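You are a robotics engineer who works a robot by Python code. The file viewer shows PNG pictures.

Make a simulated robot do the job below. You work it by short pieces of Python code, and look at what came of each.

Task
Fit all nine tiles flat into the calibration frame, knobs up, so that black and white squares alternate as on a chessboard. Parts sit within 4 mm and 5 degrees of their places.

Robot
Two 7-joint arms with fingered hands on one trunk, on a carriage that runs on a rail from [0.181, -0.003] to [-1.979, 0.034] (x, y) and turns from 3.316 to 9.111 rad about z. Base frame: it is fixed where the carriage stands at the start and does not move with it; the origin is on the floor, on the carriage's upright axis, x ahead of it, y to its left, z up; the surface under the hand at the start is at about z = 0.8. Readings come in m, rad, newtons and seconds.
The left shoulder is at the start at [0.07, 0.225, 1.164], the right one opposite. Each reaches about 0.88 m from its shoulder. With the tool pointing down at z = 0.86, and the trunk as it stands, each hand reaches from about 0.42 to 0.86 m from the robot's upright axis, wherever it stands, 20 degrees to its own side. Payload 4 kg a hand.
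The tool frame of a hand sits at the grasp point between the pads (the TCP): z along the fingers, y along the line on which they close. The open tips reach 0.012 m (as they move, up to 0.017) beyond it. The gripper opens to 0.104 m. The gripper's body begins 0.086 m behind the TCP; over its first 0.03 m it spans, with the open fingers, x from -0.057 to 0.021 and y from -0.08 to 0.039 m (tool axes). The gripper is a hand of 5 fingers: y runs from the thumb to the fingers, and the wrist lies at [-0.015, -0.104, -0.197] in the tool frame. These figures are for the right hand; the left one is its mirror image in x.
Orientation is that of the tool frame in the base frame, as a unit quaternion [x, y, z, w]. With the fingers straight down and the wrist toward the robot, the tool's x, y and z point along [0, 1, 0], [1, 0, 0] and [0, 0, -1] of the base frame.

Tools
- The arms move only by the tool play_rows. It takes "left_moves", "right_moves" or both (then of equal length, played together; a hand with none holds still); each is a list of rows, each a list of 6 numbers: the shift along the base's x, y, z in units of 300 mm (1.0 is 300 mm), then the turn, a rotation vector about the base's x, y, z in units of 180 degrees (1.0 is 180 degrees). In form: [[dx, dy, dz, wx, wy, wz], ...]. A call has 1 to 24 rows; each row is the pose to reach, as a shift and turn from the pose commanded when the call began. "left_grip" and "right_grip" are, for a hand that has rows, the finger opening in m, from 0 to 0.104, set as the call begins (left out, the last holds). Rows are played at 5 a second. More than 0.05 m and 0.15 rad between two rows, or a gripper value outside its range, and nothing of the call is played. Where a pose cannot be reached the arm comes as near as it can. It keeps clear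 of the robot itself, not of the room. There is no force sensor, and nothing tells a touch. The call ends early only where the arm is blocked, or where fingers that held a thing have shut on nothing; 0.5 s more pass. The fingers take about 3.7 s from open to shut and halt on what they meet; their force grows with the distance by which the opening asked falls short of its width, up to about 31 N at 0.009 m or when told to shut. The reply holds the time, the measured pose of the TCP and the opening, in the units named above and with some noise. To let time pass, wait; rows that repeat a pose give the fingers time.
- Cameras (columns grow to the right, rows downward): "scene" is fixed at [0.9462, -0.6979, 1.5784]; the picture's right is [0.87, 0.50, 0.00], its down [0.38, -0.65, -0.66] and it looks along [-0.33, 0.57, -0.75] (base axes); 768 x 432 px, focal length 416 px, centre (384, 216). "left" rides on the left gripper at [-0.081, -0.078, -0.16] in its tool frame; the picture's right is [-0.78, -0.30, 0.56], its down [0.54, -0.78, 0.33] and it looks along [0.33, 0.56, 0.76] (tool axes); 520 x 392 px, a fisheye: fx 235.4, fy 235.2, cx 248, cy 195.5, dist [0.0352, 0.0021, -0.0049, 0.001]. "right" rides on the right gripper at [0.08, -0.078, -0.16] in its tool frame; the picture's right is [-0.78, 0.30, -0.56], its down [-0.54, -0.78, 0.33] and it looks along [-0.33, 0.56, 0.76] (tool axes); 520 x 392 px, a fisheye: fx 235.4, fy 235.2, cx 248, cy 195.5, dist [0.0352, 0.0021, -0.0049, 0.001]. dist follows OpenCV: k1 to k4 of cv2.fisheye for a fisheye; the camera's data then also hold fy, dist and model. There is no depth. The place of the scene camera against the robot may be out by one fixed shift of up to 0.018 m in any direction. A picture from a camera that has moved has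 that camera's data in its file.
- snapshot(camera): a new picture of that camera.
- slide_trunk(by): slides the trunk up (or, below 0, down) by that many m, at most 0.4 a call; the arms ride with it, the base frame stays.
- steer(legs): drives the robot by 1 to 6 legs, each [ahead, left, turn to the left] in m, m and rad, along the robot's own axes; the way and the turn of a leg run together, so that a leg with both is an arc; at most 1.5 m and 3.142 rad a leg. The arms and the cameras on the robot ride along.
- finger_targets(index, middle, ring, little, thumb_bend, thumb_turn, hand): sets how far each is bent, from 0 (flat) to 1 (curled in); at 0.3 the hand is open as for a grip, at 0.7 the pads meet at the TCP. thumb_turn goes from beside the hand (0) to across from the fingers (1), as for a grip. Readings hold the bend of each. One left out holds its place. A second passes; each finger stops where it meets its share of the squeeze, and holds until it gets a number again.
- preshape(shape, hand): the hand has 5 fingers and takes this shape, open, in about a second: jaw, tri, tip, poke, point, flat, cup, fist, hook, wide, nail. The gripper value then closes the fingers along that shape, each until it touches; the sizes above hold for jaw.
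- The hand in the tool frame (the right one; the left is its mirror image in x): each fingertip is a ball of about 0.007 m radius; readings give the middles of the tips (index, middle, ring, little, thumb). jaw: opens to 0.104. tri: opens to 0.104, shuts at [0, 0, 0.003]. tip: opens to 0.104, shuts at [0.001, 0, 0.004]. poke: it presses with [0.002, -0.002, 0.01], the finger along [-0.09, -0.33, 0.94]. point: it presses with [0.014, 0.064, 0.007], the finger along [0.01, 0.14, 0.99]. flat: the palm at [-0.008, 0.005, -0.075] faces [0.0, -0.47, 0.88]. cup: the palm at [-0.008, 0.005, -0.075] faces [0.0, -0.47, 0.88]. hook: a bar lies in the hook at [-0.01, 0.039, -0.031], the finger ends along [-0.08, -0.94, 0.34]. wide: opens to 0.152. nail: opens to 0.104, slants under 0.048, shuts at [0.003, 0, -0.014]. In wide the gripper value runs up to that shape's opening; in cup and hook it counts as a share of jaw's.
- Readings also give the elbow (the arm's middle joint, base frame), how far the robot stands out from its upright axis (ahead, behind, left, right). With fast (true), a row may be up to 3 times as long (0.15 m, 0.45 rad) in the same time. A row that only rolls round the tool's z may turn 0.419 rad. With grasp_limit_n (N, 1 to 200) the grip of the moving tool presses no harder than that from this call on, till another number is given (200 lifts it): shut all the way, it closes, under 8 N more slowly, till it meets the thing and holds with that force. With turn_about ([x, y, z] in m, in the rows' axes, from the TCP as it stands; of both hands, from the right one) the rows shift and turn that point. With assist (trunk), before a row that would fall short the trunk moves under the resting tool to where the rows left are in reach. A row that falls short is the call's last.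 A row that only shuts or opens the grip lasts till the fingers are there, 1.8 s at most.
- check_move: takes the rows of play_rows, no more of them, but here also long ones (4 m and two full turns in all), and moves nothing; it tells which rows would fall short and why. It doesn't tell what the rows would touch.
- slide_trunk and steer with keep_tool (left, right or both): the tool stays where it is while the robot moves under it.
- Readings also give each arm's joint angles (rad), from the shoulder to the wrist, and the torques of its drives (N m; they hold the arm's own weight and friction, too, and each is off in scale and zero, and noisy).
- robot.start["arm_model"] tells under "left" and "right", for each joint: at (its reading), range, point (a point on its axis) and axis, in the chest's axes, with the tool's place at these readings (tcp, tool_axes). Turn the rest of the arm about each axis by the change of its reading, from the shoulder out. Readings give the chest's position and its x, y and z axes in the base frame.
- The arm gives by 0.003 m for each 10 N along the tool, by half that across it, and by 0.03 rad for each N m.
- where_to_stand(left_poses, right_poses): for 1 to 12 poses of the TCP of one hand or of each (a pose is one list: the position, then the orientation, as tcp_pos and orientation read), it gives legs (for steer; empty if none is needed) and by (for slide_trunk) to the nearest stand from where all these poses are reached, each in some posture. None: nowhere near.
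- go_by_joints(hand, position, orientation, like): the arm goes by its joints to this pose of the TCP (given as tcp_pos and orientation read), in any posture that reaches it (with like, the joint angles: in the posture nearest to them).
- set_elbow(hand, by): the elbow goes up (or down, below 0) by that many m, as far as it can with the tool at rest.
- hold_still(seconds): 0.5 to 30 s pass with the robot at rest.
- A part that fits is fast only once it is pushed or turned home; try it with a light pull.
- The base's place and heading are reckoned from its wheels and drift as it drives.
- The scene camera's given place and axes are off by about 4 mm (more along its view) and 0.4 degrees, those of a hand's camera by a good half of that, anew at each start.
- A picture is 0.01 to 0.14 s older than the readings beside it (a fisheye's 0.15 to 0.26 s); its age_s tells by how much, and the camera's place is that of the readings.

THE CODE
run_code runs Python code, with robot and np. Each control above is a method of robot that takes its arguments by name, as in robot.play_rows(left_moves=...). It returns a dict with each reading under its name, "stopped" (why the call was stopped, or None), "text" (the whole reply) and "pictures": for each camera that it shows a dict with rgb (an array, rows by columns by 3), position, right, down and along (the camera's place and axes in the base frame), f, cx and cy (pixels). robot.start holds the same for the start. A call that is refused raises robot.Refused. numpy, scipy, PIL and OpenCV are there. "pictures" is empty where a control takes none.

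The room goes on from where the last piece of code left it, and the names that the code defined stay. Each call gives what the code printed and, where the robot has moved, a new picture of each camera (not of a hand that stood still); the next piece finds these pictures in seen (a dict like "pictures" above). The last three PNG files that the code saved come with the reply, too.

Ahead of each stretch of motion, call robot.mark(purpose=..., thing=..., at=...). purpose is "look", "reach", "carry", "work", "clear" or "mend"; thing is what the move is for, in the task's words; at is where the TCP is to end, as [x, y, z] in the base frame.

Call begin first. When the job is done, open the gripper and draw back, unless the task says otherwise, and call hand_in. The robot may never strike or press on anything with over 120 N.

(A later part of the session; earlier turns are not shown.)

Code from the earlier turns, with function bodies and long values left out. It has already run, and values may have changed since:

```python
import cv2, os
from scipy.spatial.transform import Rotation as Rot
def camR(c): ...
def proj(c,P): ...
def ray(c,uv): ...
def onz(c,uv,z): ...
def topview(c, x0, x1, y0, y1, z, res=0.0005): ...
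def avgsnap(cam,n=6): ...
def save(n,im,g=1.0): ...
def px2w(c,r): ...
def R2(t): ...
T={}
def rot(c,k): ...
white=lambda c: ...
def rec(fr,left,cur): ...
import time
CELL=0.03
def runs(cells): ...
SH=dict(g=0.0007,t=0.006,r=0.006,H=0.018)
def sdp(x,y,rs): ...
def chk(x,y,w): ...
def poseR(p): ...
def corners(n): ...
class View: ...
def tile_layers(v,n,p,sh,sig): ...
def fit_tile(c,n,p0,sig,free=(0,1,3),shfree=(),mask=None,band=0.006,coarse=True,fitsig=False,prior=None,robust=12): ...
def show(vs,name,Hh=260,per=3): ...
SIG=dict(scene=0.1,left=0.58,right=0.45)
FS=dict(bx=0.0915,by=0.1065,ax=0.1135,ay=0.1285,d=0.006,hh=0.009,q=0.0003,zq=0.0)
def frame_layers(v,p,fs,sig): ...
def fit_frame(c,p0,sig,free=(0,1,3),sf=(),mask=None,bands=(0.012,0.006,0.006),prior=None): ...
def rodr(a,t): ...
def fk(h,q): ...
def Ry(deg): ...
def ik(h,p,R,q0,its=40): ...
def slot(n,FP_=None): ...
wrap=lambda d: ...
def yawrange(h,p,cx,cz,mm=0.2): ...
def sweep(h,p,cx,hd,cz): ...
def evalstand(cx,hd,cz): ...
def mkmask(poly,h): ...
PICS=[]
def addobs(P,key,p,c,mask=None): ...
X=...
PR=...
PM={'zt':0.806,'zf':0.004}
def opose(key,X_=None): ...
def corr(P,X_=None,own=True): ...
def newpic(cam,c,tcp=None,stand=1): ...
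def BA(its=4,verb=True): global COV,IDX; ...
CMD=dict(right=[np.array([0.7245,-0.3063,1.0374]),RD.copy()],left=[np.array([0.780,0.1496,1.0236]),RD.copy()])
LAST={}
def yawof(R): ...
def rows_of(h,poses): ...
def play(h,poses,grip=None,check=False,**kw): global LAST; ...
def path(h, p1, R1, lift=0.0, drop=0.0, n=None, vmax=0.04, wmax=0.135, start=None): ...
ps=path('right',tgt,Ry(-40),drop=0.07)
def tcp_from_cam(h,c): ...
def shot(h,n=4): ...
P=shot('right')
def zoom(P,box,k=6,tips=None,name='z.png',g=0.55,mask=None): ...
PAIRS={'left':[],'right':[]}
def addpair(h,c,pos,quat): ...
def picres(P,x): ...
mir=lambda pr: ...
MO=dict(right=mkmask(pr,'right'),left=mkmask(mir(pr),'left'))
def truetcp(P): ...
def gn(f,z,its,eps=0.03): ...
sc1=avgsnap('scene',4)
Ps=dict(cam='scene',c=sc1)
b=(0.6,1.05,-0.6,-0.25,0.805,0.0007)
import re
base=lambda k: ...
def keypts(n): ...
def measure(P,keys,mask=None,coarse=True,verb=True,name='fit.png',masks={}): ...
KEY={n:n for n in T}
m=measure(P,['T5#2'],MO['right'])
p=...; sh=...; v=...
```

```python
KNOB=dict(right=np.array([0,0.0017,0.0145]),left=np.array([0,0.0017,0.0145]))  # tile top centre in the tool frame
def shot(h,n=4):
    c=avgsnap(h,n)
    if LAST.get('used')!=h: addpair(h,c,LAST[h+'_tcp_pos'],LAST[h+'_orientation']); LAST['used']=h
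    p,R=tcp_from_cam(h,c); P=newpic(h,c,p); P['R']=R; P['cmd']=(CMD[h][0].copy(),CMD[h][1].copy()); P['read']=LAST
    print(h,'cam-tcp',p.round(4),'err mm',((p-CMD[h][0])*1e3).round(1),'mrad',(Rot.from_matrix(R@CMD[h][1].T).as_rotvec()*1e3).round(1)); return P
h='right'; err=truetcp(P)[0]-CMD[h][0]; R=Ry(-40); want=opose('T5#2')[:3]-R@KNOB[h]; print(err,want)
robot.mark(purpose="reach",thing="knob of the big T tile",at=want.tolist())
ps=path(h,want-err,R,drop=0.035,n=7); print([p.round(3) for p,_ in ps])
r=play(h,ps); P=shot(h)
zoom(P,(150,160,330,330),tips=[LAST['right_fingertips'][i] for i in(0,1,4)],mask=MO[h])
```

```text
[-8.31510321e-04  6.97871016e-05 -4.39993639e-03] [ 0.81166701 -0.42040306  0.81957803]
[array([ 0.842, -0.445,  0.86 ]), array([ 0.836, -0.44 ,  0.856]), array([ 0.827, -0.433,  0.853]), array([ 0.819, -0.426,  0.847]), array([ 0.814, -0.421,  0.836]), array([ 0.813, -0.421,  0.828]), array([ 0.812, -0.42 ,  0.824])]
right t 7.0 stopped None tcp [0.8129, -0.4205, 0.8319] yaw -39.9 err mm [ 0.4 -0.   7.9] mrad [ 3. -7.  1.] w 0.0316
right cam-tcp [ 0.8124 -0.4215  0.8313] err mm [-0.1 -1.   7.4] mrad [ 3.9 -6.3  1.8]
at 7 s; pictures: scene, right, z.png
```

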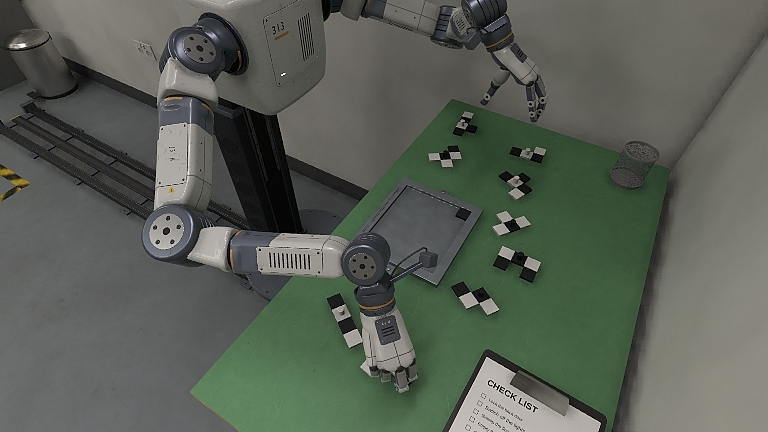

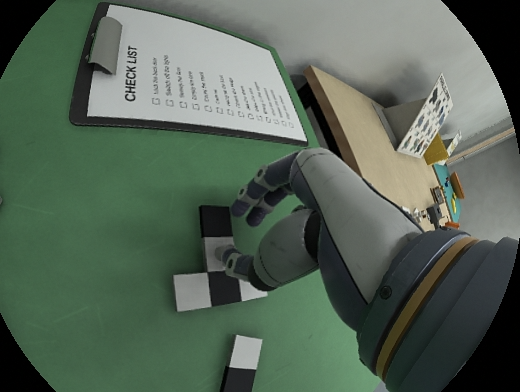

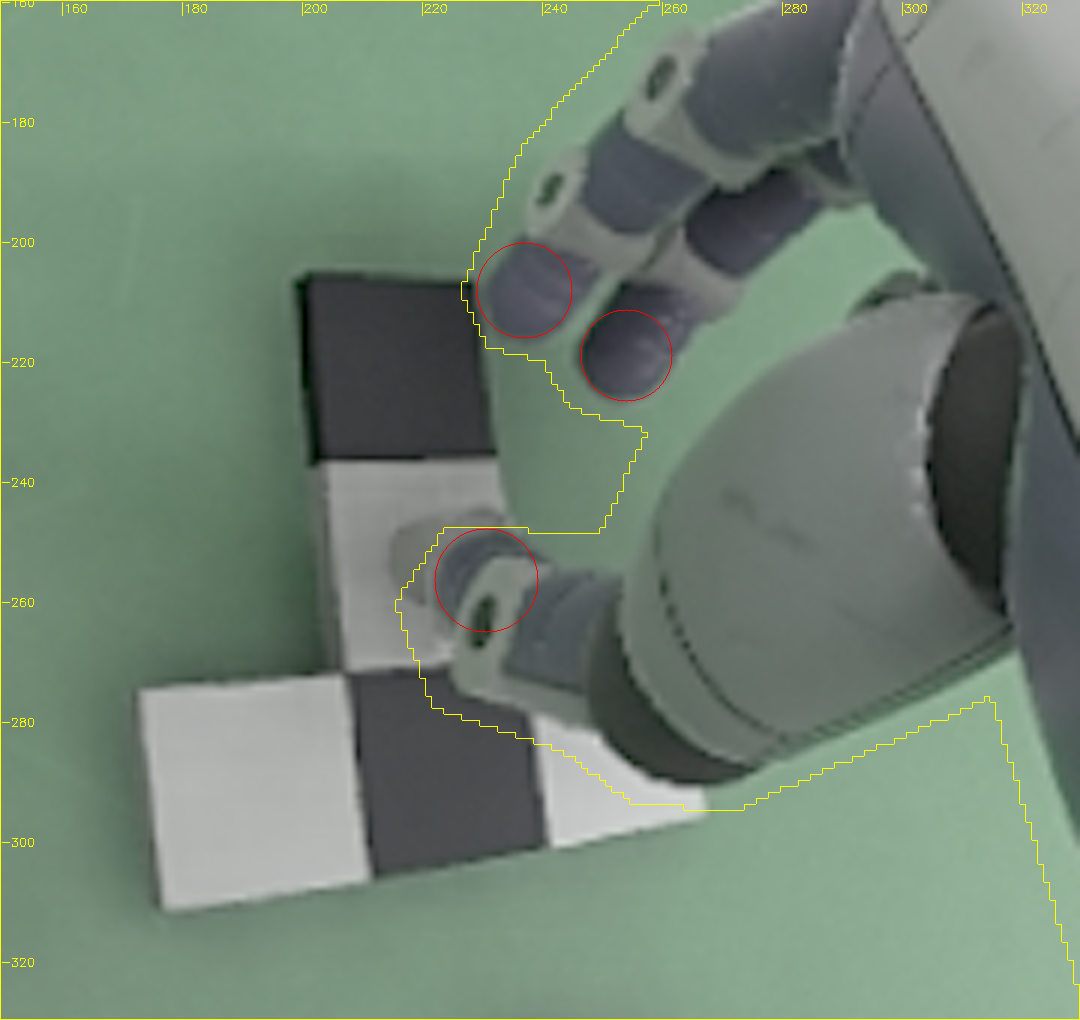

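```python
print(LAST['text'])
k=onz(corr(P),[220,253],0.805); print(k)
KEY['T5']='T5#3'; X['T5#3']=np.array([k[0],k[1],-0.186])
m=measure(P,['T5#3','I'],MO['right']); BA(); print(opose('T5#3'),truetcp(P)[0])
```

```text
time_s: 7.0
left_tcp_pos: [0.7795, 0.1505, 1.0258]
left_orientation: [0.707, 0.707, 0.0, 0.0]
left_width: 0.1037
left_shape: jaw
left_bend: [0.3, 0.3, 0.3, 0.3, 0.3, 0.97]
left_fingertips: [[-0.0056, 0.0579, 0.0028], [0.0108, 0.059, 0.0036], [0.0277, 0.0599, 0.0005], [0.0424, 0.0572, -0.019], [0.0007, -0.0589, 0.0021]]
left_joint angles: [1.143, 0.565, -0.82, 1.829, 0.749, -1.744, 0.841]
left_joint torques: [17.14, 1.67, 6.73, 2.83, -0.63, 0.47, -0.11]
left_elbow: [0.5209, 0.3932, 1.0569]
right_tcp_pos: [0.8129, -0.4205, 0.8319]
right_orientation: [0.906, 0.423, 0.004, 0.0]
right_width: 0.0316
right_shape: tri
right_bend: [0.58, 0.58, 0.95, 0.96, 0.57, 1.0]
right_fingertips: [[0.0094, 0.0218, 0.0044], [-0.0096, 0.0218, 0.0041], [-0.0249, -0.0071, -0.055], [-0.0363, -0.0083, -0.0621], [0.0006, -0.0208, 0.0015]]
right_joint angles: [0.782, 0.859, -0.778, 1.485, -2.646, 1.36, -1.997]
right_joint torques: [6.24, 5.81, 2.74, 1.03, 0.16, 0.29, -0.22]
right_elbow: [0.4225, -0.4755, 1.0111]
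right joints allow a turn about the tool's z of: [1.745, -0.873]
trunk travel left (down, up): [-0.659, 0.281]
robot x, y, heading: [0.1784, -0.0035, 0.005]
stands out: [0.683, 2.38, 0.474, 0.55]
chest position: [0.1778, -0.0027, 1.1653]
chest axes: [[1.0, 0.0, 0.0014], [0.0, 1.0, -0.001], [-0.0014, 0.001, 1.0]]
[ 0.80185589 -0.41280847  0.805     ]
  right T5#3 d mm [-0.5 -0.3  0.2] deg [0.48 0.   0.  ] rms 4.7
  right I d mm [-3.1 -1.3  0.6] deg [0.06 0.   0.  ] rms 3.7
scene [-1.8 -3.5 16.4  3.3  2.3 -3. ] +- [1.7 1.7 1.1 0.9 2.1 2.2]
left [-6.  -0.6 -0.9  0.8  3.1  0.8] +- [1.2 1.2 1.5 2.2 1.9 2.4]
right [ 2.8  3.9 -2.9 -4.1  1.4  2.7] +- [0.6 0.6 1.5 2.  1.8 2.3]
stand0 [ 1.1  2.3 -1.8] +- [0.6 1.2 1.4]
zt [807.6] +- [1.4]
zf [4.7] +- [0.2]
frame [689.2 -89.5 -21.8] +- [1.1 0.8 2.8]
rms [0.1, 0.12, 0.07, 0.09, 0.1, 0.09, 0.03]
[ 0.80185389 -0.41045166  0.80758638 -0.18162988  0.          0.        ] [ 0.812946   -0.42132466  0.8311144 ]
at 7 s; pictures: fit.png
```

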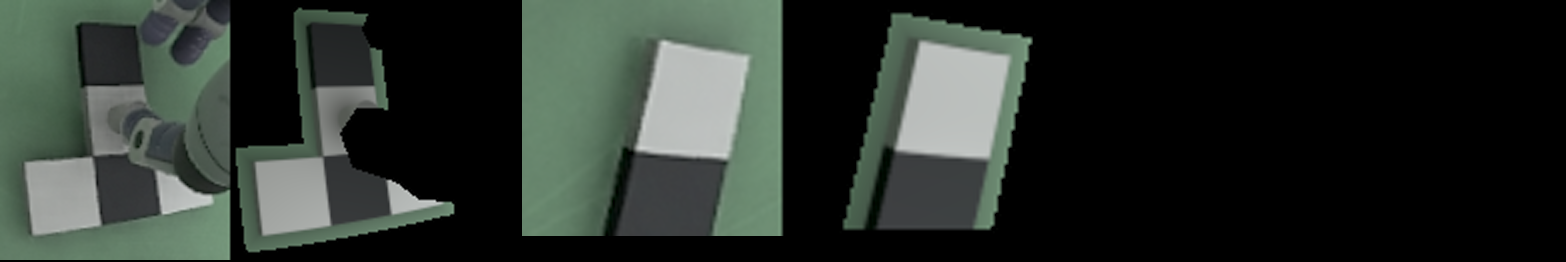

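```python
del P['obs']['I']; PM['zt']=0.8063; PR['zt']=[0.001]; BA(verb=False)
want=opose('T5#3')[:3]-R@KNOB[h]; print(want)
robot.mark(purpose="mend",thing="knob of the big T tile",at=want.tolist())
ps=path(h,want-err+[0,0,0.018],R,lift=0.03,n=5); print([p.round(3) for p,_ in ps])
r=play(h,ps); P=shot(h)
m=measure(P,['T5#3','I'],MO['right']); print(r['right_joint torques'])
```

```text
[ 0.80016595 -0.41136717  0.82047424]
[array([ 0.812, -0.42 ,  0.827]), array([ 0.812, -0.42 ,  0.834]), array([ 0.808, -0.417,  0.842]), array([ 0.803, -0.413,  0.841]), array([ 0.801, -0.411,  0.843])]
right t 8.5 stopped None tcp [0.8003, -0.4095, 0.8432] yaw -39.9 err mm [-0.7  1.9  0.3] mrad [-1. -3.  1.] w 0.0302
right cam-tcp [ 0.7995 -0.41    0.8427] err mm [-1.5  1.4 -0.1] mrad [ 0.1 -3.5  0.2]
  right T5#3 d mm [-2.3  2.8  0.8] deg [0.03 0.   0.  ] rms 5.0
  right I d mm [-5.   1.9  1.3] deg [0.05 0.   0.  ] rms 4.0
[10.59, 7.82, 6.46, 3.59, -0.44, -0.28, -0.06]
at 8 s; pictures: scene, right, fit.png
```

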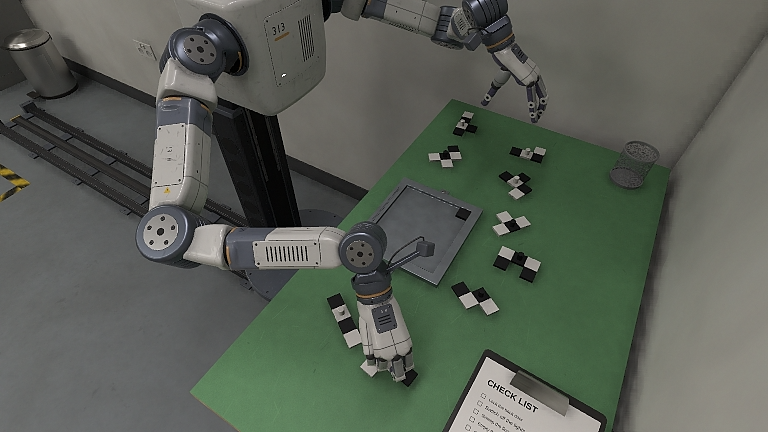

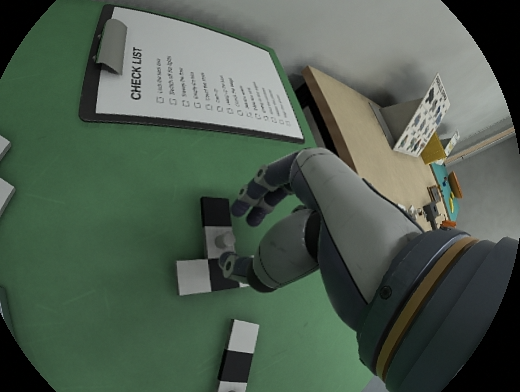

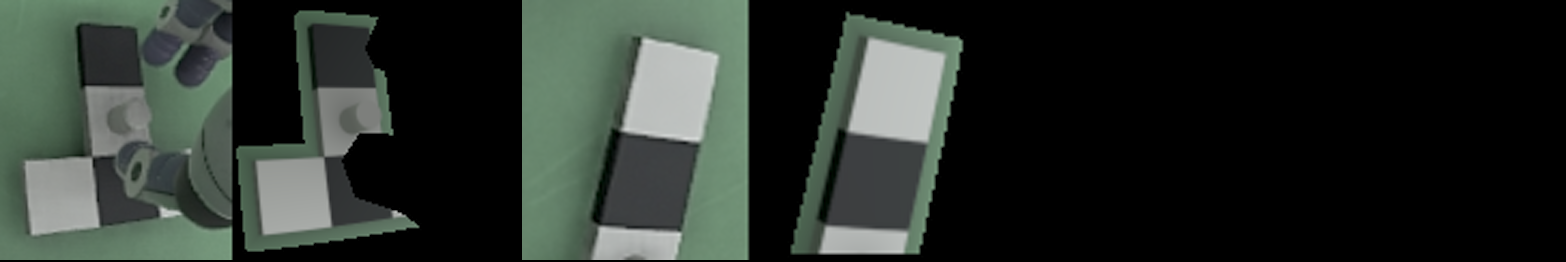

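```python
b=(0.925,1.04,-0.43,-0.28,0.803,0.0003)
ims=[cv2.cvtColor(topview(corr(Q,own=False),*b).astype(np.float32),cv2.COLOR_RGB2GRAY) for Q in [PICS[0],PICS[3]]+PICS[-3:]]
for i in range(5):
    W=np.eye(2,3,dtype=np.float32)
    try:
        cc,W=cv2.findTransformECC(cv2.GaussianBlur(ims[2],(0,0),4),cv2.GaussianBlur(ims[i],(0,0),4),W,cv2.MOTION_TRANSLATION,(3,200,1e-6)); print(i,round(cc,3),'dx,dy mm',(-W[::-1,2]*0.3).round(2))
    except Exception as e: print(e)
save('a.png',np.hstack(ims[2:]))
print([b.round(4) for a,b in PAIRS['right']]); print(LAST['text'])
```

```text
0 0.835 dx,dy mm [ 2.5  -1.41]
1 0.68 dx,dy mm [0.46 0.48]
2 1.0 dx,dy mm [-0.  0.]
3 0.993 dx,dy mm [-0.48 -2.44]
4 0.993 dx,dy mm [-1.66 -0.26]
[array([ 0.082 , -0.0768, -0.1601]), array([ 0.081 , -0.0768, -0.1592]), array([ 0.0829, -0.0788, -0.1593]), array([ 0.0805, -0.077 , -0.1589]), array([ 0.0802, -0.0776, -0.1589])]
time_s: 8.5
left_tcp_pos: [0.7797, 0.1506, 1.0245]
left_orientation: [0.707, 0.707, 0.0, -0.001]
left_width: 0.1037
left_shape: jaw
left_bend: [0.3, 0.3, 0.3, 0.3, 0.3, 0.97]
left_fingertips: [[-0.0056, 0.0579, 0.0028], [0.0108, 0.059, 0.0036], [0.0277, 0.0599, 0.0005], [0.0424, 0.0572, -0.019], [0.0007, -0.0589, 0.0021]]
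left_joint angles: [1.145, 0.565, -0.82, 1.829, 0.749, -1.744, 0.841]
left_joint torques: [16.53, 1.47, 6.68, 2.71, -0.68, 0.49, -0.04]
left_elbow: [0.5209, 0.3932, 1.0569]
right_tcp_pos: [0.8003, -0.4095, 0.8432]
right_orientation: [0.906, 0.423, 0.001, 0.001]
right_width: 0.0302
right_shape: tri
right_bend: [0.58, 0.58, 0.95, 0.96, 0.58, 1.0]
right_fingertips: [[0.0094, 0.0218, 0.0044], [-0.0096, 0.0218, 0.0041], [-0.0249, -0.0071, -0.055], [-0.0363, -0.0083, -0.0621], [0.0015, -0.0229, 0.0033]]
right_joint angles: [0.775, 0.887, -0.778, 1.573, -2.637, 1.417, -1.965]
right_joint torques: [10.59, 7.82, 6.46, 3.59, -0.44, -0.28, -0.06]
right_elbow: [0.4176, -0.4818, 1.0162]
right joints allow a turn about the tool's z of: [1.92, -0.873]
trunk travel left (down, up): [-0.659, 0.281]
robot x, y, heading: [0.1785, -0.0035, 0.005]
stands out: [0.678, 2.38, 0.473, 0.558]
chest position: [0.1774, -0.0035, 1.1661]
chest axes: [[1.0, 0.0, 0.0001], [0.0, 1.0, -0.0001], [-0.0001, 0.0001, 1.0]]
at 8 s; pictures: a.png
```

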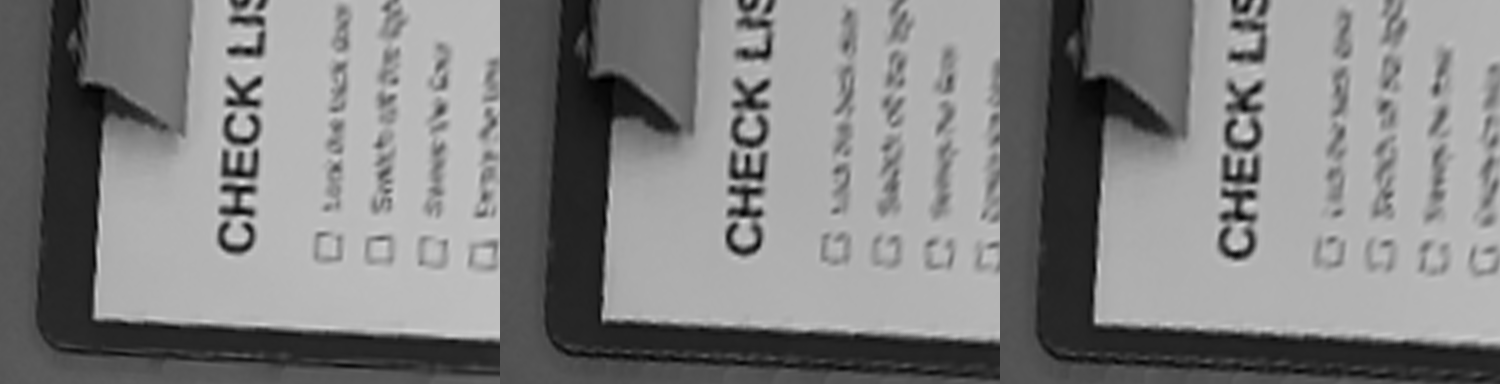

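```python
def newpic(cam,c,tcp=None,stand=1):
    P=dict(cam=cam,c=c,stand=stand,obs={},tcp=None if tcp is None else np.array(tcp,float))
    if cam!='scene':
        P['id']='p%d'%len(PICS); X[P['id']]=np.zeros(6); PR[P['id']]=[.0015]*3+[.003]*3
    PICS.append(P); return P
for Q in PICS:
    if 'id' in Q: PR[Q['id']]=[.0015]*3+[.003]*3
BA()
for Q in PICS[-3:]: print((truetcp(Q)[0]-Q['cmd'][0]).round(4),(X[Q['id']]*1e3).round(1))
def intool(P,p):
    t,Rt=truetcp(P); return Rt.T@(p[:3]-t),Rt.T@poseR(p)
m=measure(P,['T5#3'],MO[h],coarse=False,name=None); k,_=intool(P,m['T5#3']); print(k)
d=R@(k-KNOB[h]); print(d)
robot.mark(purpose="reach",thing="knob of the big T tile",at=(CMD[h][0]+d).tolist())
r=play(h,path(h,CMD[h][0]+d+[0,0,0.001],R,n=4)); P=shot(h)
m=measure(P,['T5#3','I'],MO['right']); print(r['right_joint torques']); print(intool(P,m['T5#3'])[0])
zoom(P,(150,160,330,330),tips=[LAST['right_fingertips'][i] for i in(0,1,4)])
```

```text
scene [-1.3 -2.5 16.9  3.3  0.9 -4.4] +- [1.9 1.5 1.1 0.9 2.3 2.4]
left [-4.1  0.1 -0.4  0.3  2.1 -0.5] +- [1.5 1.6 1.4 2.6 2.3 2.8]
right [ 2.9  4.  -0.8 -3.   1.1  1.2] +- [0.6 0.7 1.2 2.4 2.2 2.7]
stand0 [ 0.1  1.9 -1.4] +- [1.3 1.8 2.1]
zt [806.2] +- [0.9]
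zf [4.7] +- [0.2]
frame [688.7 -90.  -19.9] +- [1.3 1.1 3.1]
rms [0.1, 0.11, 0.06, 0.09, 0.1, 0.07, 0.01, 0.02]
[-0.0005  0.0005 -0.0042] [-0.  -0.  -0.5 -0.  -0.  -0. ]
[0.0003 0.0001 0.0075] [ 0.2  1.  -0.   0.   0.   0. ]
[ 0.0009 -0.0004 -0.0009] [ 2.4 -1.8 -0.8 -0.3 -1.1 -0. ]
  right T5#3 d mm [0.  0.1 0.4] deg [0.02 0.   0.  ] rms 5.1
[ 0.0006479  -0.00064981  0.03536981]
[-0.0013836   0.00200675 -0.02086981]
right t 9.7 stopped None tcp [0.7993, -0.41, 0.8217] yaw -39.9 err mm [-0.3 -0.6 -1.3] mrad [-1. -3.  1.] w 0.0301
right cam-tcp [ 0.7988 -0.4086  0.8218] err mm [-0.8  0.8 -1.2] mrad [-0.  -3.4  2.3]
  right T5#3 d mm [-1.3  0.9 -0.2] deg [0.15 0.   0.  ] rms 5.9
  right I d mm [-1.2  0.9  0.2] deg [-0.01  0.    0.  ] rms 3.9
[11.16, 7.93, 6.09, 4.14, -0.49, -0.2, -0.04]
[-8.15291075e-06  2.34573703e-03  1.57927835e-02]
at 10 s; pictures: scene, right, fit.png, z.png
```

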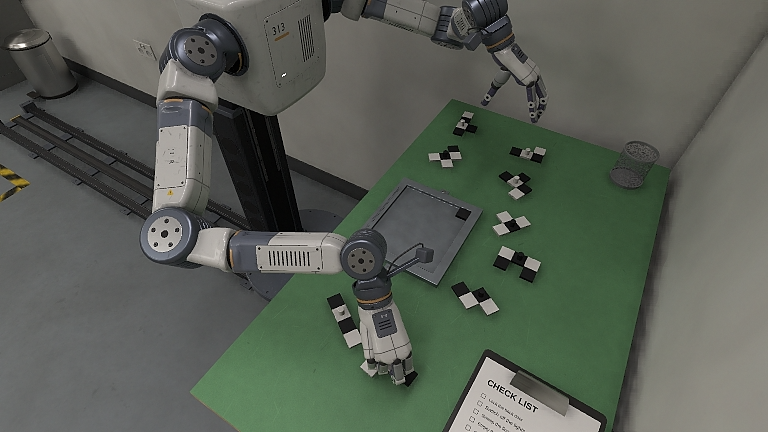

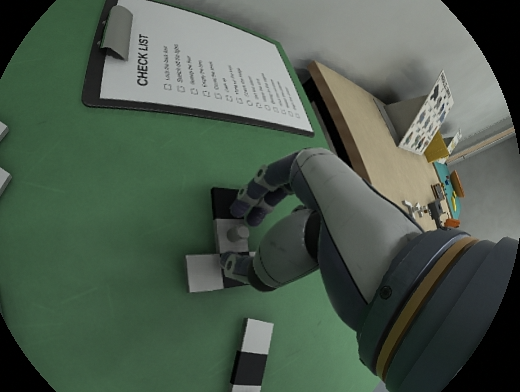

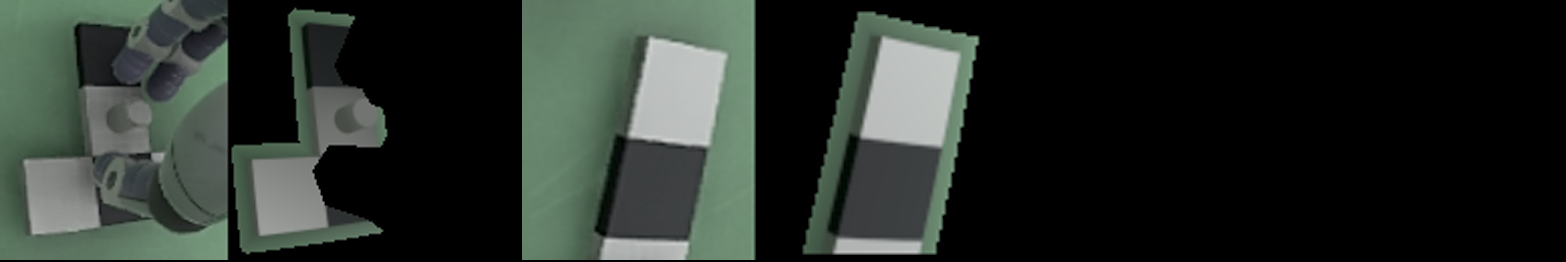

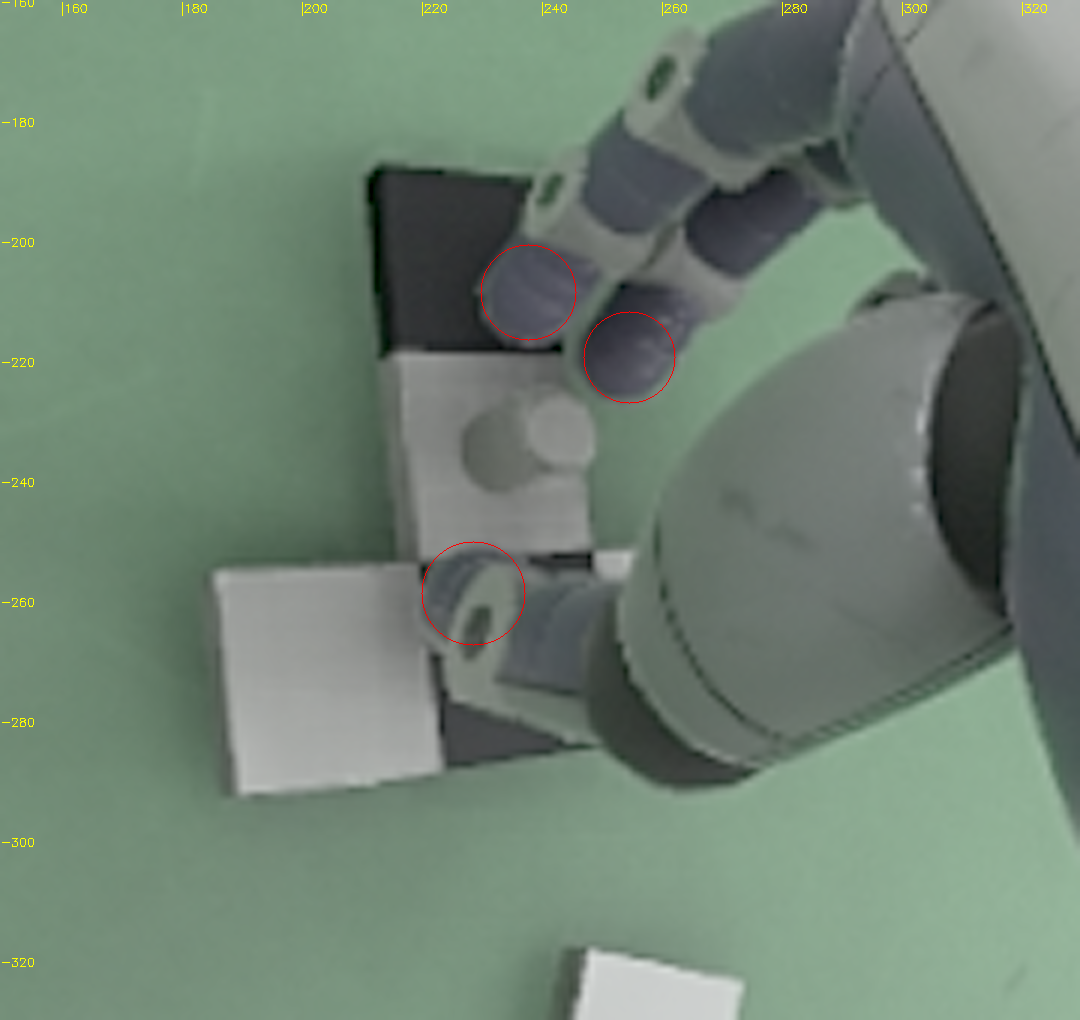

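```python
r=play(h,[(CMD[h][0]+[0,0,-0.0015],R)]*5,grip=0.0,grasp_limit_n=10); print(r['right_fingertips'],r['right_bend'],r['right_joint torques']); print(r['text'][:300])
P=shot(h)
zoom(P,(150,160,330,330),tips=[LAST['right_fingertips'][i] for i in(0,1,4)])
```

```text
right t 11.2 stopped None tcp [0.7989, -0.4104, 0.8213] yaw -39.9 err mm [-0.7 -1.  -0.2] mrad [-1. -3.  1.] w 0.0041
[[0.0089, 0.0074, 0.0046], [-0.0087, 0.0074, 0.0048], [-0.0252, -0.0072, -0.0563], [-0.0363, -0.0077, -0.0643], [-0.0001, -0.0108, 0.0025]] [0.68, 0.69, 0.96, 0.98, 0.67, 1.0] [10.6, 7.89, 5.92, 4.01, -0.54, -0.32, 0.01]
time_s: 11.2
left_tcp_pos: [0.7799, 0.1505, 1.0243]
left_orientation: [0.706, 0.708, 0.0, -0.001]
left_width: 0.1037
left_shape: jaw
left_bend: [0.3, 0.3, 0.3, 0.3, 0.3, 0.97]
left_fingertips: [[-0.0056, 0.0579, 0.0028], [0.0108, 0.059, 0.0036], [0.0277, 0.0599, 0.0005], [0.0424, 0.0572, -0.019], [0
right cam-tcp [ 0.7995 -0.4094  0.8205] err mm [-0.1  0.1 -1. ] mrad [-0.7 -3.2  0.8]
at 11 s; pictures: scene, right, z.png
```

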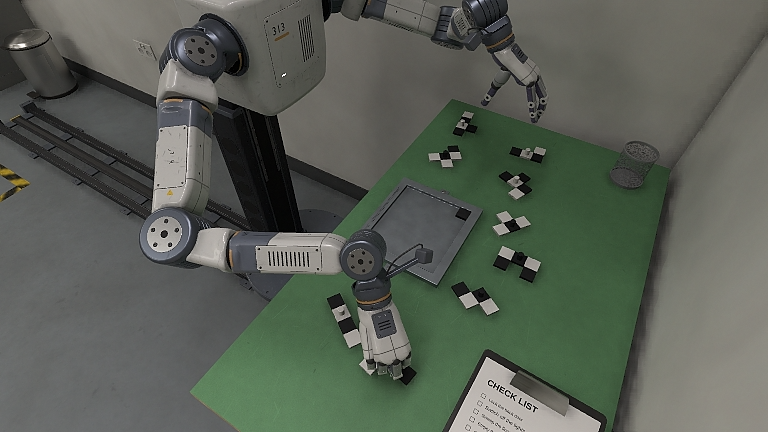

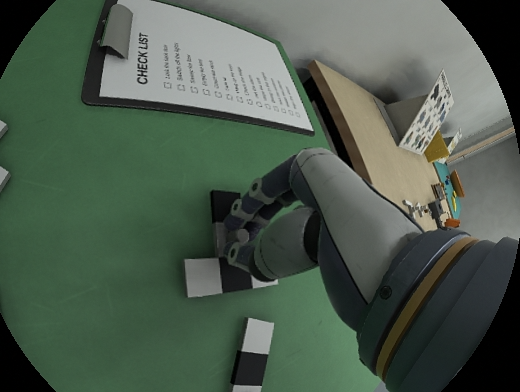

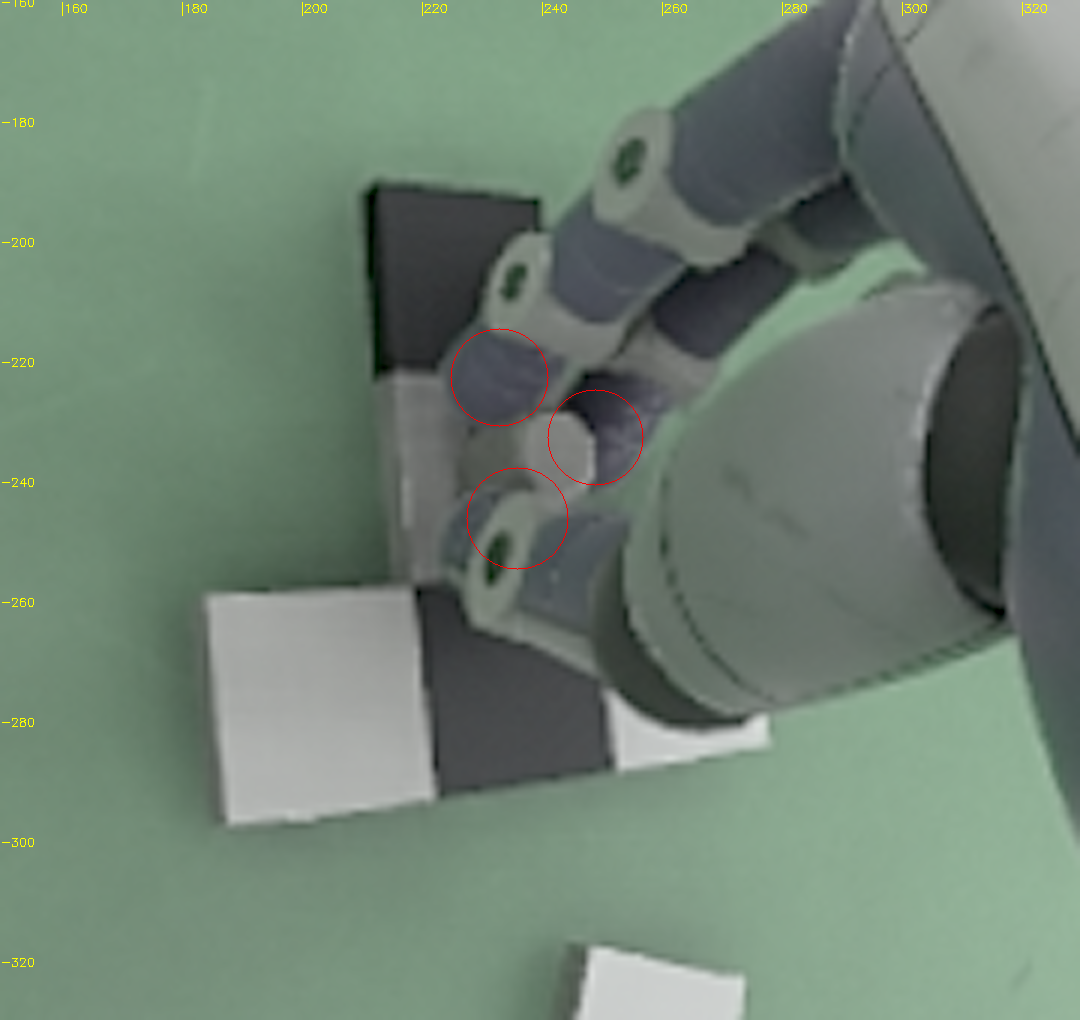

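```python
pr=[(220,220),(232,197),(240,193),(252,175),(282,157),(305,144),(340,150),(420,215),(520,215),(520,392),(350,392),(315,272),(272,284),(255,282),(246,273),(226,266),(220,254),(224,242)]
MC=dict(right=mkmask(pr,'right'),left=mkmask(mir(pr),'left'))
BA(verb=False)
p,_,v=fit_tile(corr(P),'T5',opose('T5#3'),SIG[h],free=range(6),mask=MC[h],prior=[.01,.01,.001,.1,.02,.02]); show([v],'fit.png',400,1)
k,Rk=intool(P,p); print(p[:3],np.degrees(p[3:]),k,v.rms)
HELD={h:('T5',k,Rk)}
def tcp_for(h,tp,level=False):
    n,k,Rk=HELD[h]; Rt=poseR(tp)@Rk.T
    if not level: Rt=Ry(yawof(Rt))
    return tp[:3]-Rt@k,Rt
tp=slot('T5',opose('frame')); pt,Rt=tcp_for(h,tp); print(pt,yawof(Rt))
up=[(CMD[h][0]+[0,0,z],CMD[h][1]) for z in(0.006,)]
ps=up+path(h,pt+[0,0,0.02],Rt,lift=0.075,drop=0.06,start=up[-1],vmax=0.03); print([p.round(3) for p,_ in ps]); play(h,ps,check=True)
robot.mark(purpose="carry",thing="big T tile",at=pt.tolist())
r=play(h,ps); P=shot(h); print(r['right_fingertips'])
zoom(P,(60,60,360,360),k=4,mask=MC[h])
```

```text
[ 0.79802254 -0.40839316  0.8062319 ] [-10.92062488   0.06101148   0.23391705] [-0.00021393 -0.00180141  0.01426556] 5.540473159919494
[ 0.64403589 -0.1499379   0.82529285] -30.189967069823126
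[array([ 0.8  , -0.409,  0.828]), array([ 0.799, -0.408,  0.837]), array([ 0.793, -0.399,  0.852]), array([ 0.781, -0.378,  0.866]), array([ 0.767, -0.355,  0.875]), array([ 0.753, -0.331,  0.881]), array([ 0.738, -0.307,  0.885]), array([ 0.724, -0.283,  0.887]), array([ 0.709, -0.259,  0.887]), array([ 0.695, -0.234,  0.886]), array([ 0.68 , -0.21 ,  0.883]), array([ 0.666, -0.186,  0.877]), array([ 0.652, -0.164,  0.867]), array([ 0.645, -0.152,  0.854]), array([ 0.644, -0.15 ,  0.845])]
every row is in reach
right fingertips at the last pose, as now bent (base frame): [[0.655, -0.147, 0.84], [0.646, -0.162, 0.841], [0.625, -0.168, 0.902], [0.619, -0.177, 0.909], [0.634, -0.145, 0.842]]
right t 14.8 stopped None tcp [0.6425, -0.1503, 0.8464] yaw -30.3 err mm [-1.5 -0.4  1.1] mrad [-2. -1. -1.] w 0.0032
right cam-tcp [ 0.6429 -0.1495  0.8473] err mm [-1.2  0.4  2. ] mrad [-2.   0.  -1.8]
[[0.009, 0.0066, 0.0046], [-0.0077, 0.008, 0.0037], [-0.0251, -0.0049, -0.065], [-0.038, -0.0069, -0.0697], [0.0013, -0.0101, 0.0029]]
at 15 s; pictures: scene, right, fit.png, z.png
```

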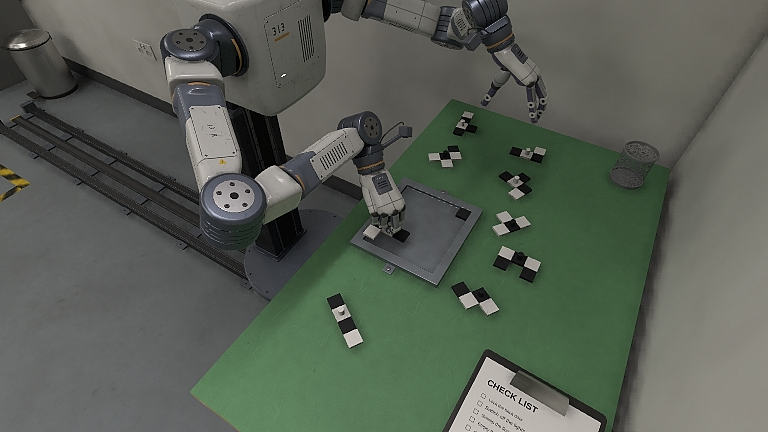

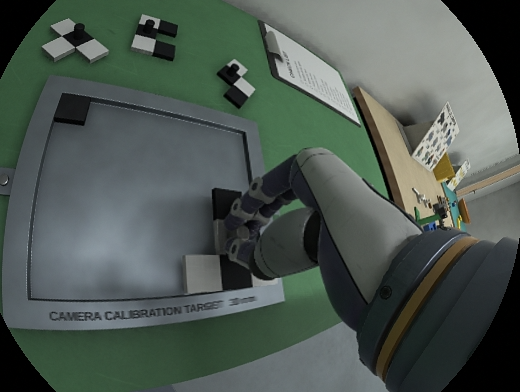

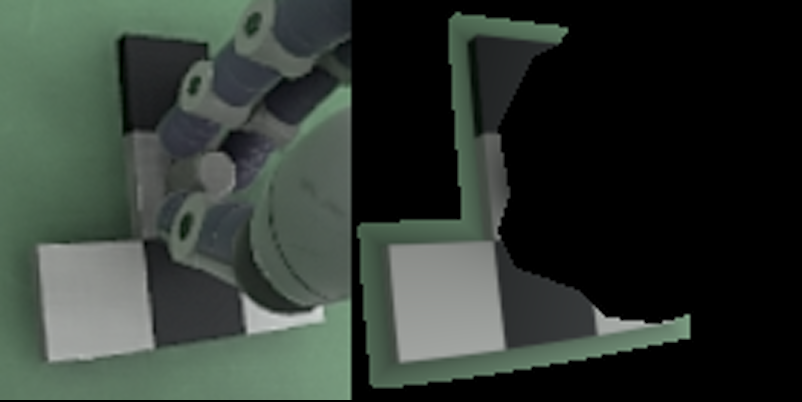

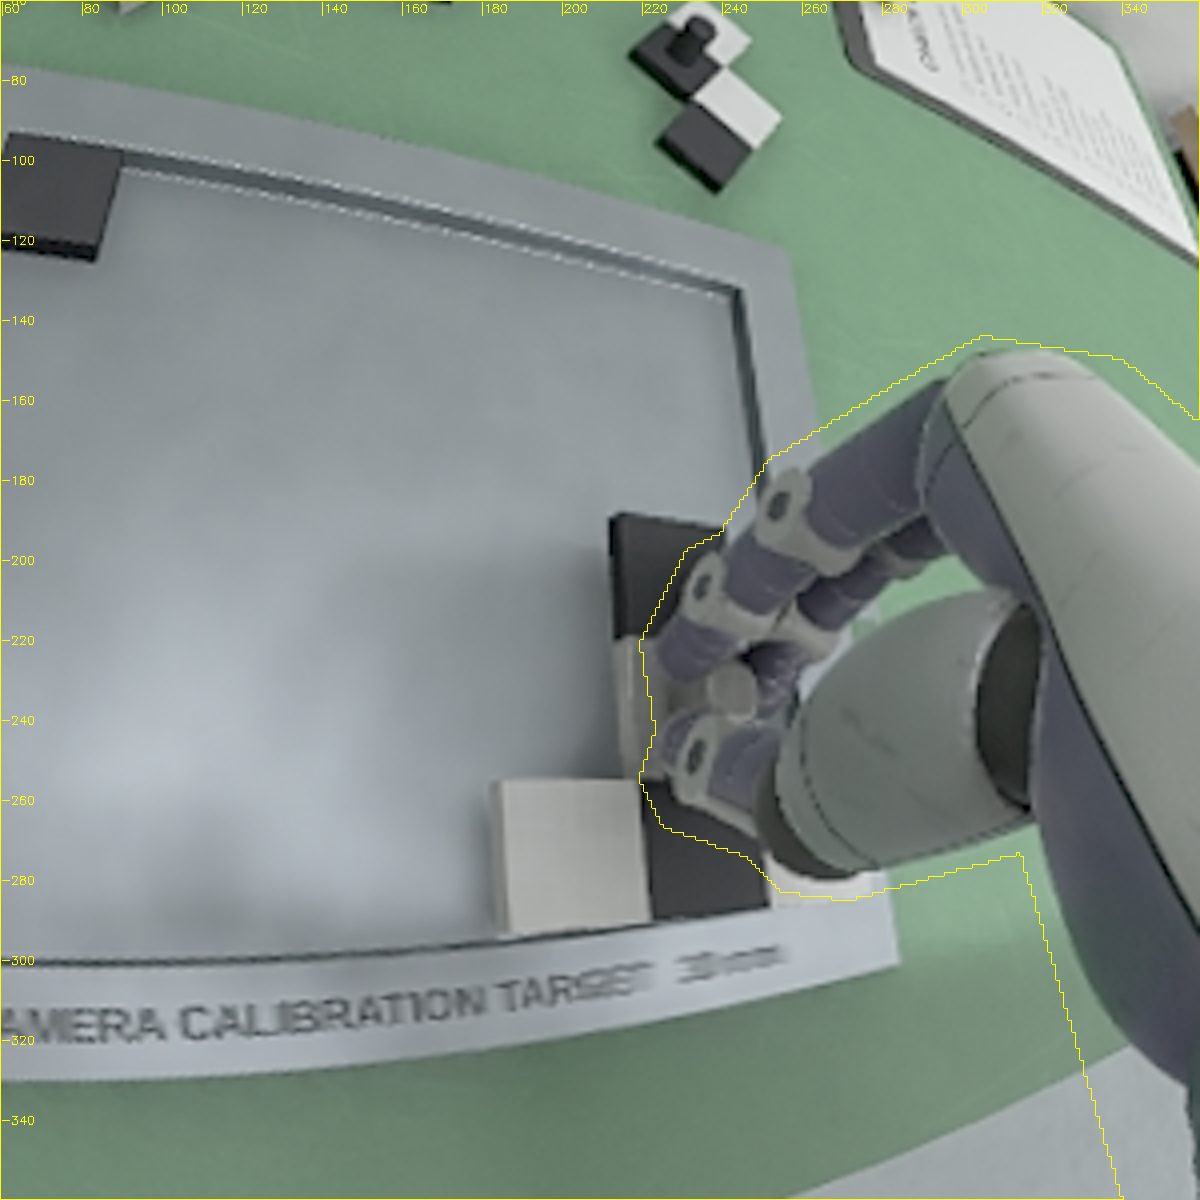

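```python
f32=np.float32
class Patches:
    N=8; M=2; SS=2
    def __init__(s,c,pts,mask,sig,grow=1):
        Hh,Ww=c['rgb'].shape[:2]; uv=proj(c,pts); N,M,SS=s.N,s.M,s.SS; s.o=np.array(c['position'],float)
        ok=(uv[:,0]>5)&(uv[:,0]<Ww-6)&(uv[:,1]>5)&(uv[:,1]<Hh-6); uv=uv[ok]; dist=np.linalg.norm(pts[ok]-s.o,axis=1); sel=[]; last=np.zeros((0,2))
        if mask is None: mask=np.ones((Hh,Ww),bool)
        for i,q in enumerate(uv):
            if not mask[int(round(q[1])),int(round(q[0]))]: continue
            if len(last)==0 or np.abs(last-q).max(1).min()>5: sel.append(i); last=np.vstack([last,q])
        s.org=np.round(last-(N-1)/2).astype(int); s.n=len(sel); s.c=c
        if s.n==0: return
        g=-M-0.5+(np.arange((N+2*M)*SS)+.5)/SS; U,V=np.meshgrid(g,g); s.d=ray(c,np.stack([U,V],-1)[None]+s.org[:,None,None,:]).astype(f32)
        s.w=(dist[sel]/c['f']/SS*1.3)[:,None,None].astype(f32)
        from scipy.special import erf
        sg=max(sig,0.12); dd=np.arange(N)[:,None]-g[None]; K=erf((dd+.5)/sg/2**.5)-erf((dd-.5)/sg/2**.5); s.K=(K/K.sum(1,keepdims=True)).astype(f32)
        s.im=np.array([c['rgb'][v:v+N,u:u+N] for u,v in s.org],float).reshape(s.n,-1,3); s.m=np.array([mask[v:v+N,u:u+N] for u,v in s.org]).reshape(s.n,-1)*1.; s.wt=s.m.copy()
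    def loc(s,p):
        R=poseR(p); o=((s.o-p[:3])@R).astype(f32); d=s.d@R.astype(f32); dz=np.minimum(d[...,2],f32(-1e-3)); ax=d[...,0]/dz; ay=d[...,1]/dz
        return o[0]-ax*o[2],o[1]-ay*o[2],ax,ay
def r_tile(v,n,p,sh,held=False,zrim=None):
    x,y,ax,ay=v.loc(p); w=v.w; cov=lambda s:np.clip(0.5-s/w,0,1); rs=T[n]['runs']; pre='h' if held else 't'; a,b=('W','B') if T[n]['col'] else ('B','W'); g=float(sh['g']); t=float(sh['t']); H=float(sh['H']); rr=float(sh['r'])
    sm=sdp(x,y,rs)+g
    if sm.min()>0.03: return []
    ck=chk(x,y,w); top=cov(sm); prev=top; out=[(5 if held else 2,pre+a,top*ck),(5 if held else 2,pre+b,top*(1-ck))]
    for k in(0.25,0.5,0.75,1):
        xx=x-ax*(t*k); yy=y-ay*(t*k); sk=sdp(xx,yy,rs)+g; sm=np.minimum(sm,sk); cu=cov(sm); dd=cu-prev; prev=cu
        c2=chk(xx-ax*0.001,yy-ay*0.001,w); lv=5 if held and (zrim is None or p[2]-t*(k-.125)>zrim) else 1
        out+=[(lv,pre+'s'+a,dd*c2),(lv,pre+'s'+b,dd*(1-c2))]
    hh=np.clip(-(x*ax+y*ay)/(ax*ax+ay*ay+1e-9),0,H); kn=cov(np.hypot(x+ax*hh,y+ay*hh)-rr); kt=cov(np.hypot(x+ax*H,y+ay*H)-rr); lv=6 if held else 3
    return out+[(lv,pre+'k'+a,kn-kt),(lv,pre+'kt'+a,kt)]
def r_frame(v,p,fs):
    fs={k:float(a) for k,a in fs.items()}; x,y,ax,ay=v.loc(p); w=v.w; cov=lambda s:np.clip(0.5-s/w,0,1)
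    box=lambda x,y,a,b:np.maximum(np.abs(x)-a,np.abs(y)-b)
    so=box(x,y,fs['ax'],fs['ay']); out=cov(so); inn=cov(box(x,y,fs['bx'],fs['by'])); sm=so
    for k in(0.5,1): sm=np.minimum(sm,box(x-ax*(fs['hh']*k),y-ay*(fs['hh']*k),fs['ax'],fs['ay']))
    al=cov(sm); ins=(so<-0.01).astype(f32); xf=x-ax*fs['d']; yf=y-ay*fs['d']; fl=cov(box(xf,yf,fs['bx'],fs['by']))*ins
    sq=lambda x,y:np.maximum(0.06+fs['q']-x,0.075+fs['q']-y); s1=sq(x,y); bt=cov(s1); ba=cov(np.minimum(np.minimum(s1,sq(xf,yf)),sq((x+xf)/2,(y+yf)/2)))*ins
    return [(0,'fside',al-ins),(0,'floor',fl*(1-ba)),(0,'wall',(ins-fl)*(1-ba)),(0,'tsB',ba),(2,'rim',out-inn),(2,'tB',bt*inn)]
def compose(v,items):
    cl={}; rem=1
    for lv in sorted({i[0] for i in items},reverse=True):
        it=[i for i in items if i[0]==lv]; tot=sum(i[2] for i in it); k=rem/np.maximum(tot,1)
        for _,c,a in it: cl[c]=cl.get(c,0)+a*k
        rem=rem*(1-np.minimum(tot,1))
    cl['bg']=rem; v.cls=sorted(cl)
    return np.stack([(v.K@cl[c]@v.K.T).reshape(v.n,-1) for c in v.cls],-1).astype(float)
def photo(v,A,lam=0.6):
    Aw=A*v.wt[...,None]; b=v.im*v.wt[...,None]; G=Aw.transpose(0,2,1)@Aw; g=Aw.transpose(0,2,1)@b; I=np.eye(A.shape[-1])
    c0=np.linalg.solve(G.sum(0)+0.3*I,g.sum(0)+0.3*50); co=np.linalg.solve(G+lam*I,g+lam*c0); v.mo=A@co; v.r=v.mo-v.im; v.c0=c0
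    return np.r_[(v.r*v.wt[...,None]).ravel(),(lam**.5*(co-c0)).ravel()]
def edgepts(key,p):
    if key=='frame':
        L=[((a*sx,-sy),(a*sx,sy)) for sx,sy in[(FS['bx'],FS['by']),(FS['ax'],FS['ay'])] for a in(-1,1)]+[((-sx,a*sy),(sx,a*sy)) for sx,sy in[(FS['bx'],FS['by']),(FS['ax'],FS['ay'])] for a in(-1,1)]+[((.06,.075),(.09,.075)),((.06,.075),(.06,.105))]
    else:
        L=[]
        for c in T[base(key)]['cells']:
            q=[((c[0]+a)*CELL,(c[1]+b)*CELL) for a,b in[(-.5,-.5),(.5,-.5),(.5,.5),(-.5,.5)]]; L+=[(q[i],q[(i+1)%4]) for i in range(4)]
    E=np.vstack([np.linspace(a,b,int(np.hypot(a[0]-b[0],a[1]-b[1])/0.001)) for a,b in L])
    return np.c_[E,np.zeros(len(E))]@poseR(p).T+p[:3]
def fit2(c,scene,key,sig,mask,prior,pm=None,held=None,shfree=(),rounds=2,extra=None):
    # scene: {key: pose}; prior: sigma per dof (0: fixed)
    p=scene[key].copy(); pm=p.copy() if pm is None else pm; prior=np.array(prior,float); fr=np.where(prior>0)[0]; sc=np.array([1e-3]*3+[.01 if key=='frame' else .02]*3); sh=dict(FS if key=='frame' else SH)
    zr=scene['frame'][2] if 'frame' in scene else None
    rend=lambda v,k,q,s=None:r_frame(v,q,s or FS) if k=='frame' else r_tile(v,base(k),q,s or SH,k==held,zr)
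    for it in range(rounds):
        v=Patches(c,edgepts(key,p),mask,sig)
        if v.n<4: return None
        st=[i for k,q in scene.items() if k!=key for i in rend(v,k,q)]; mg={}
        for lv,cl,a in st: mg[lv,cl]=mg.get((lv,cl),0)+a
        st=[(lv,cl,a) for (lv,cl),a in mg.items() if a.max()>0]
        if it: photo(v,compose(v,st+rend(v,key,p,sh))); v.wt=v.m/np.sqrt(1+(v.r**2).mean(-1)/7**2)
        pb=p.copy(); sb=dict(sh); sf=shfree if it else ()
        def un(z):
            q=pb.copy(); q[fr]+=z[:len(fr)]*sc[fr]; s2=dict(sb)
            for i,k in enumerate(sf): s2[k]+=z[len(fr)+i]*1e-3
            return q,s2
        def f(z):
            q,s2=un(z); return np.r_[photo(v,compose(v,st+rend(v,key,q,s2)))/30,(q-pm)[fr]/prior[fr],extra(q) if extra else []]
        z,r,J=gn(f,np.zeros(len(fr)+len(sf)),8 if it==0 else 5,eps=0.02); p,sh=un(z)
    f(z); sd=np.zeros(6); sd[fr]=np.sqrt(np.diag(np.linalg.inv(J.T@J+1e-6*np.eye(len(z)))))[:len(fr)]*sc[fr]
    v.rms=np.sqrt(((v.r**2).mean(-1)*v.m).sum()/v.m.sum()); v.sd=sd; v.sh=sh; v.p=p; scene[key]=p
    return v
def fmt(p): return 'mm %s deg %s'%(np.round(np.array(p[:3])*1e3,2),np.degrees(p[3:]).round(2))
def show2(vs,name='fit.png',k=4):
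    c=vs[0].c; im=np.asarray(c['rgb'],f32); mo=im*0; N=8
    for v in vs:
        for (u,w),m,mk in zip(v.org,v.mo,v.m): a=mk.reshape(N,N)>0; mo[w:w+N,u:u+N][a]=m.reshape(N,N,3)[a]
    o=np.vstack([v.org for v in vs]); u0,v0=o.min(0); u1,v1=o.max(0)+N; k=min(k,780/(u1-u0))
    save(name,cv2.resize(np.hstack([im[v0:v1,u0:u1],mo[v0:v1,u0:u1]]),None,fx=k,fy=k,interpolation=cv2.INTER_CUBIC),0.7)
def R2p(t,Rm):
    z=Rm[:,2]; ax=np.cross([0,0,1],z); s=np.linalg.norm(ax); rv=ax/max(s,1e-12)*np.arctan2(s,z[2]); M=Rot.from_rotvec(-rv).as_matrix()@Rm
    return np.array([*t,np.arctan2(M[1,0],M[0,0]),rv[0],rv[1]])
def heldpose(P):
    n,k,Rk=HELD[P['cam']]; t,Rt=truetcp(P); return R2p(t+Rt@k,Rt@Rk)
def tilemask(c,n,p,mask,grow=0.004):
    m=mask.astype(np.uint8)
    for cell in T[n]['cells']:
        K=np.array([[cell[0]*CELL+a*(CELL/2+grow),cell[1]*CELL+b*(CELL/2+grow),z] for a in(-1,1) for b in(-1,1) for z in(0,-0.006)])@poseR(p).T+p[:3]
        cv2.fillConvexPoly(m,cv2.convexHull(proj(c,K).round().astype(np.int32)),0)
    return m>0
t0=time.time()
measure(P,['frame','T4','U','S'],tilemask(corr(P),'T5',heldpose(P),MC[h]),name=None); BA()
c=corr(P); scn={'frame':opose('frame'),'T5':heldpose(P)}; p0=dict(scn)
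v1=fit2(c,scn,'T5',SIG[h],MC[h],[.003,.003,.002,.05,.05,.05],held='T5',rounds=3); print('held',fmt(v1.p-p0['T5']),'sd',fmt(v1.sd),v1.rms,time.time()-t0)
v2=fit2(c,scn,'frame',SIG[h],MC[h],[.003,.003,0,.02,.01,.01],held='T5',shfree=('bx','by','ax','ay','d','q')); print('frame',fmt(v2.p-p0['frame']),'sd',fmt(v2.sd),v2.rms,v2.sh,time.time()-t0)
show2([v2,v1])
```

```text
right frame d mm [-0.1 -0.6  1.8] deg [ 0.11  0.13 -0.33] rms 4.5
  right T4 d mm [-0.2 -0.4  2.2] deg [-0.03  0.    0.  ] rms 5.5
  right U d mm [-0.4 -0.   2.1] deg [0.11 0.   0.  ] rms 4.7
  right S d mm [-0.5  0.4  2.1] deg [-0.13  0.    0.  ] rms 4.4
scene [-1.2 -2.4 16.6  3.3  0.4 -4.2] +- [1.8 1.4 1.1 0.9 2.1 2.2]
left [-3.9 -0.3 -0.7 -0.2  2.2 -0.4] +- [1.5 1.5 1.4 2.5 2.3 2.7]
right [ 3.1  3.9 -0.5 -3.4  1.6  1. ] +- [0.6 0.6 1.1 2.1 1.8 2.4]
stand0 [-0.1  1.8 -1.3] +- [1.3 1.7 2. ]
zt [806.4] +- [0.8]
zf [4.9] +- [0.2]
frame [688.4 -90.4 -19.7] +- [1.  1.  2.8]
rms [0.12, 0.07, 0.09, 0.1, 0.08, 0.02, 0.02, 0.04, 0.0, 0.1]
held mm [ 1.99 -0.63  0.9 ] deg [-1.6   1.18  0.73] sd mm [0.04 0.12 0.17] deg [0.07 0.25 0.16] 6.081399793205364 5.540986061096191
frame mm [ 0.06 -0.02  0.  ] deg [-0.01 -0.04 -0.12] sd mm [0.04 0.06 0.  ] deg [0.01 0.04 0.05] 7.755274864402012 {'bx': np.float64(0.09131905586260222), 'by': np.float64(0.10628523800066013), 'ax': np.float64(0.11242288693569033), 'ay': np.float64(0.12747501092638122), 'd': np.float64(0.007321647973325073), 'hh': 0.011, 'q': np.float64(0.001166640380378044), 'zq': 0.0} 6.419849157333374
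at 15 s; pictures: fit.png
```

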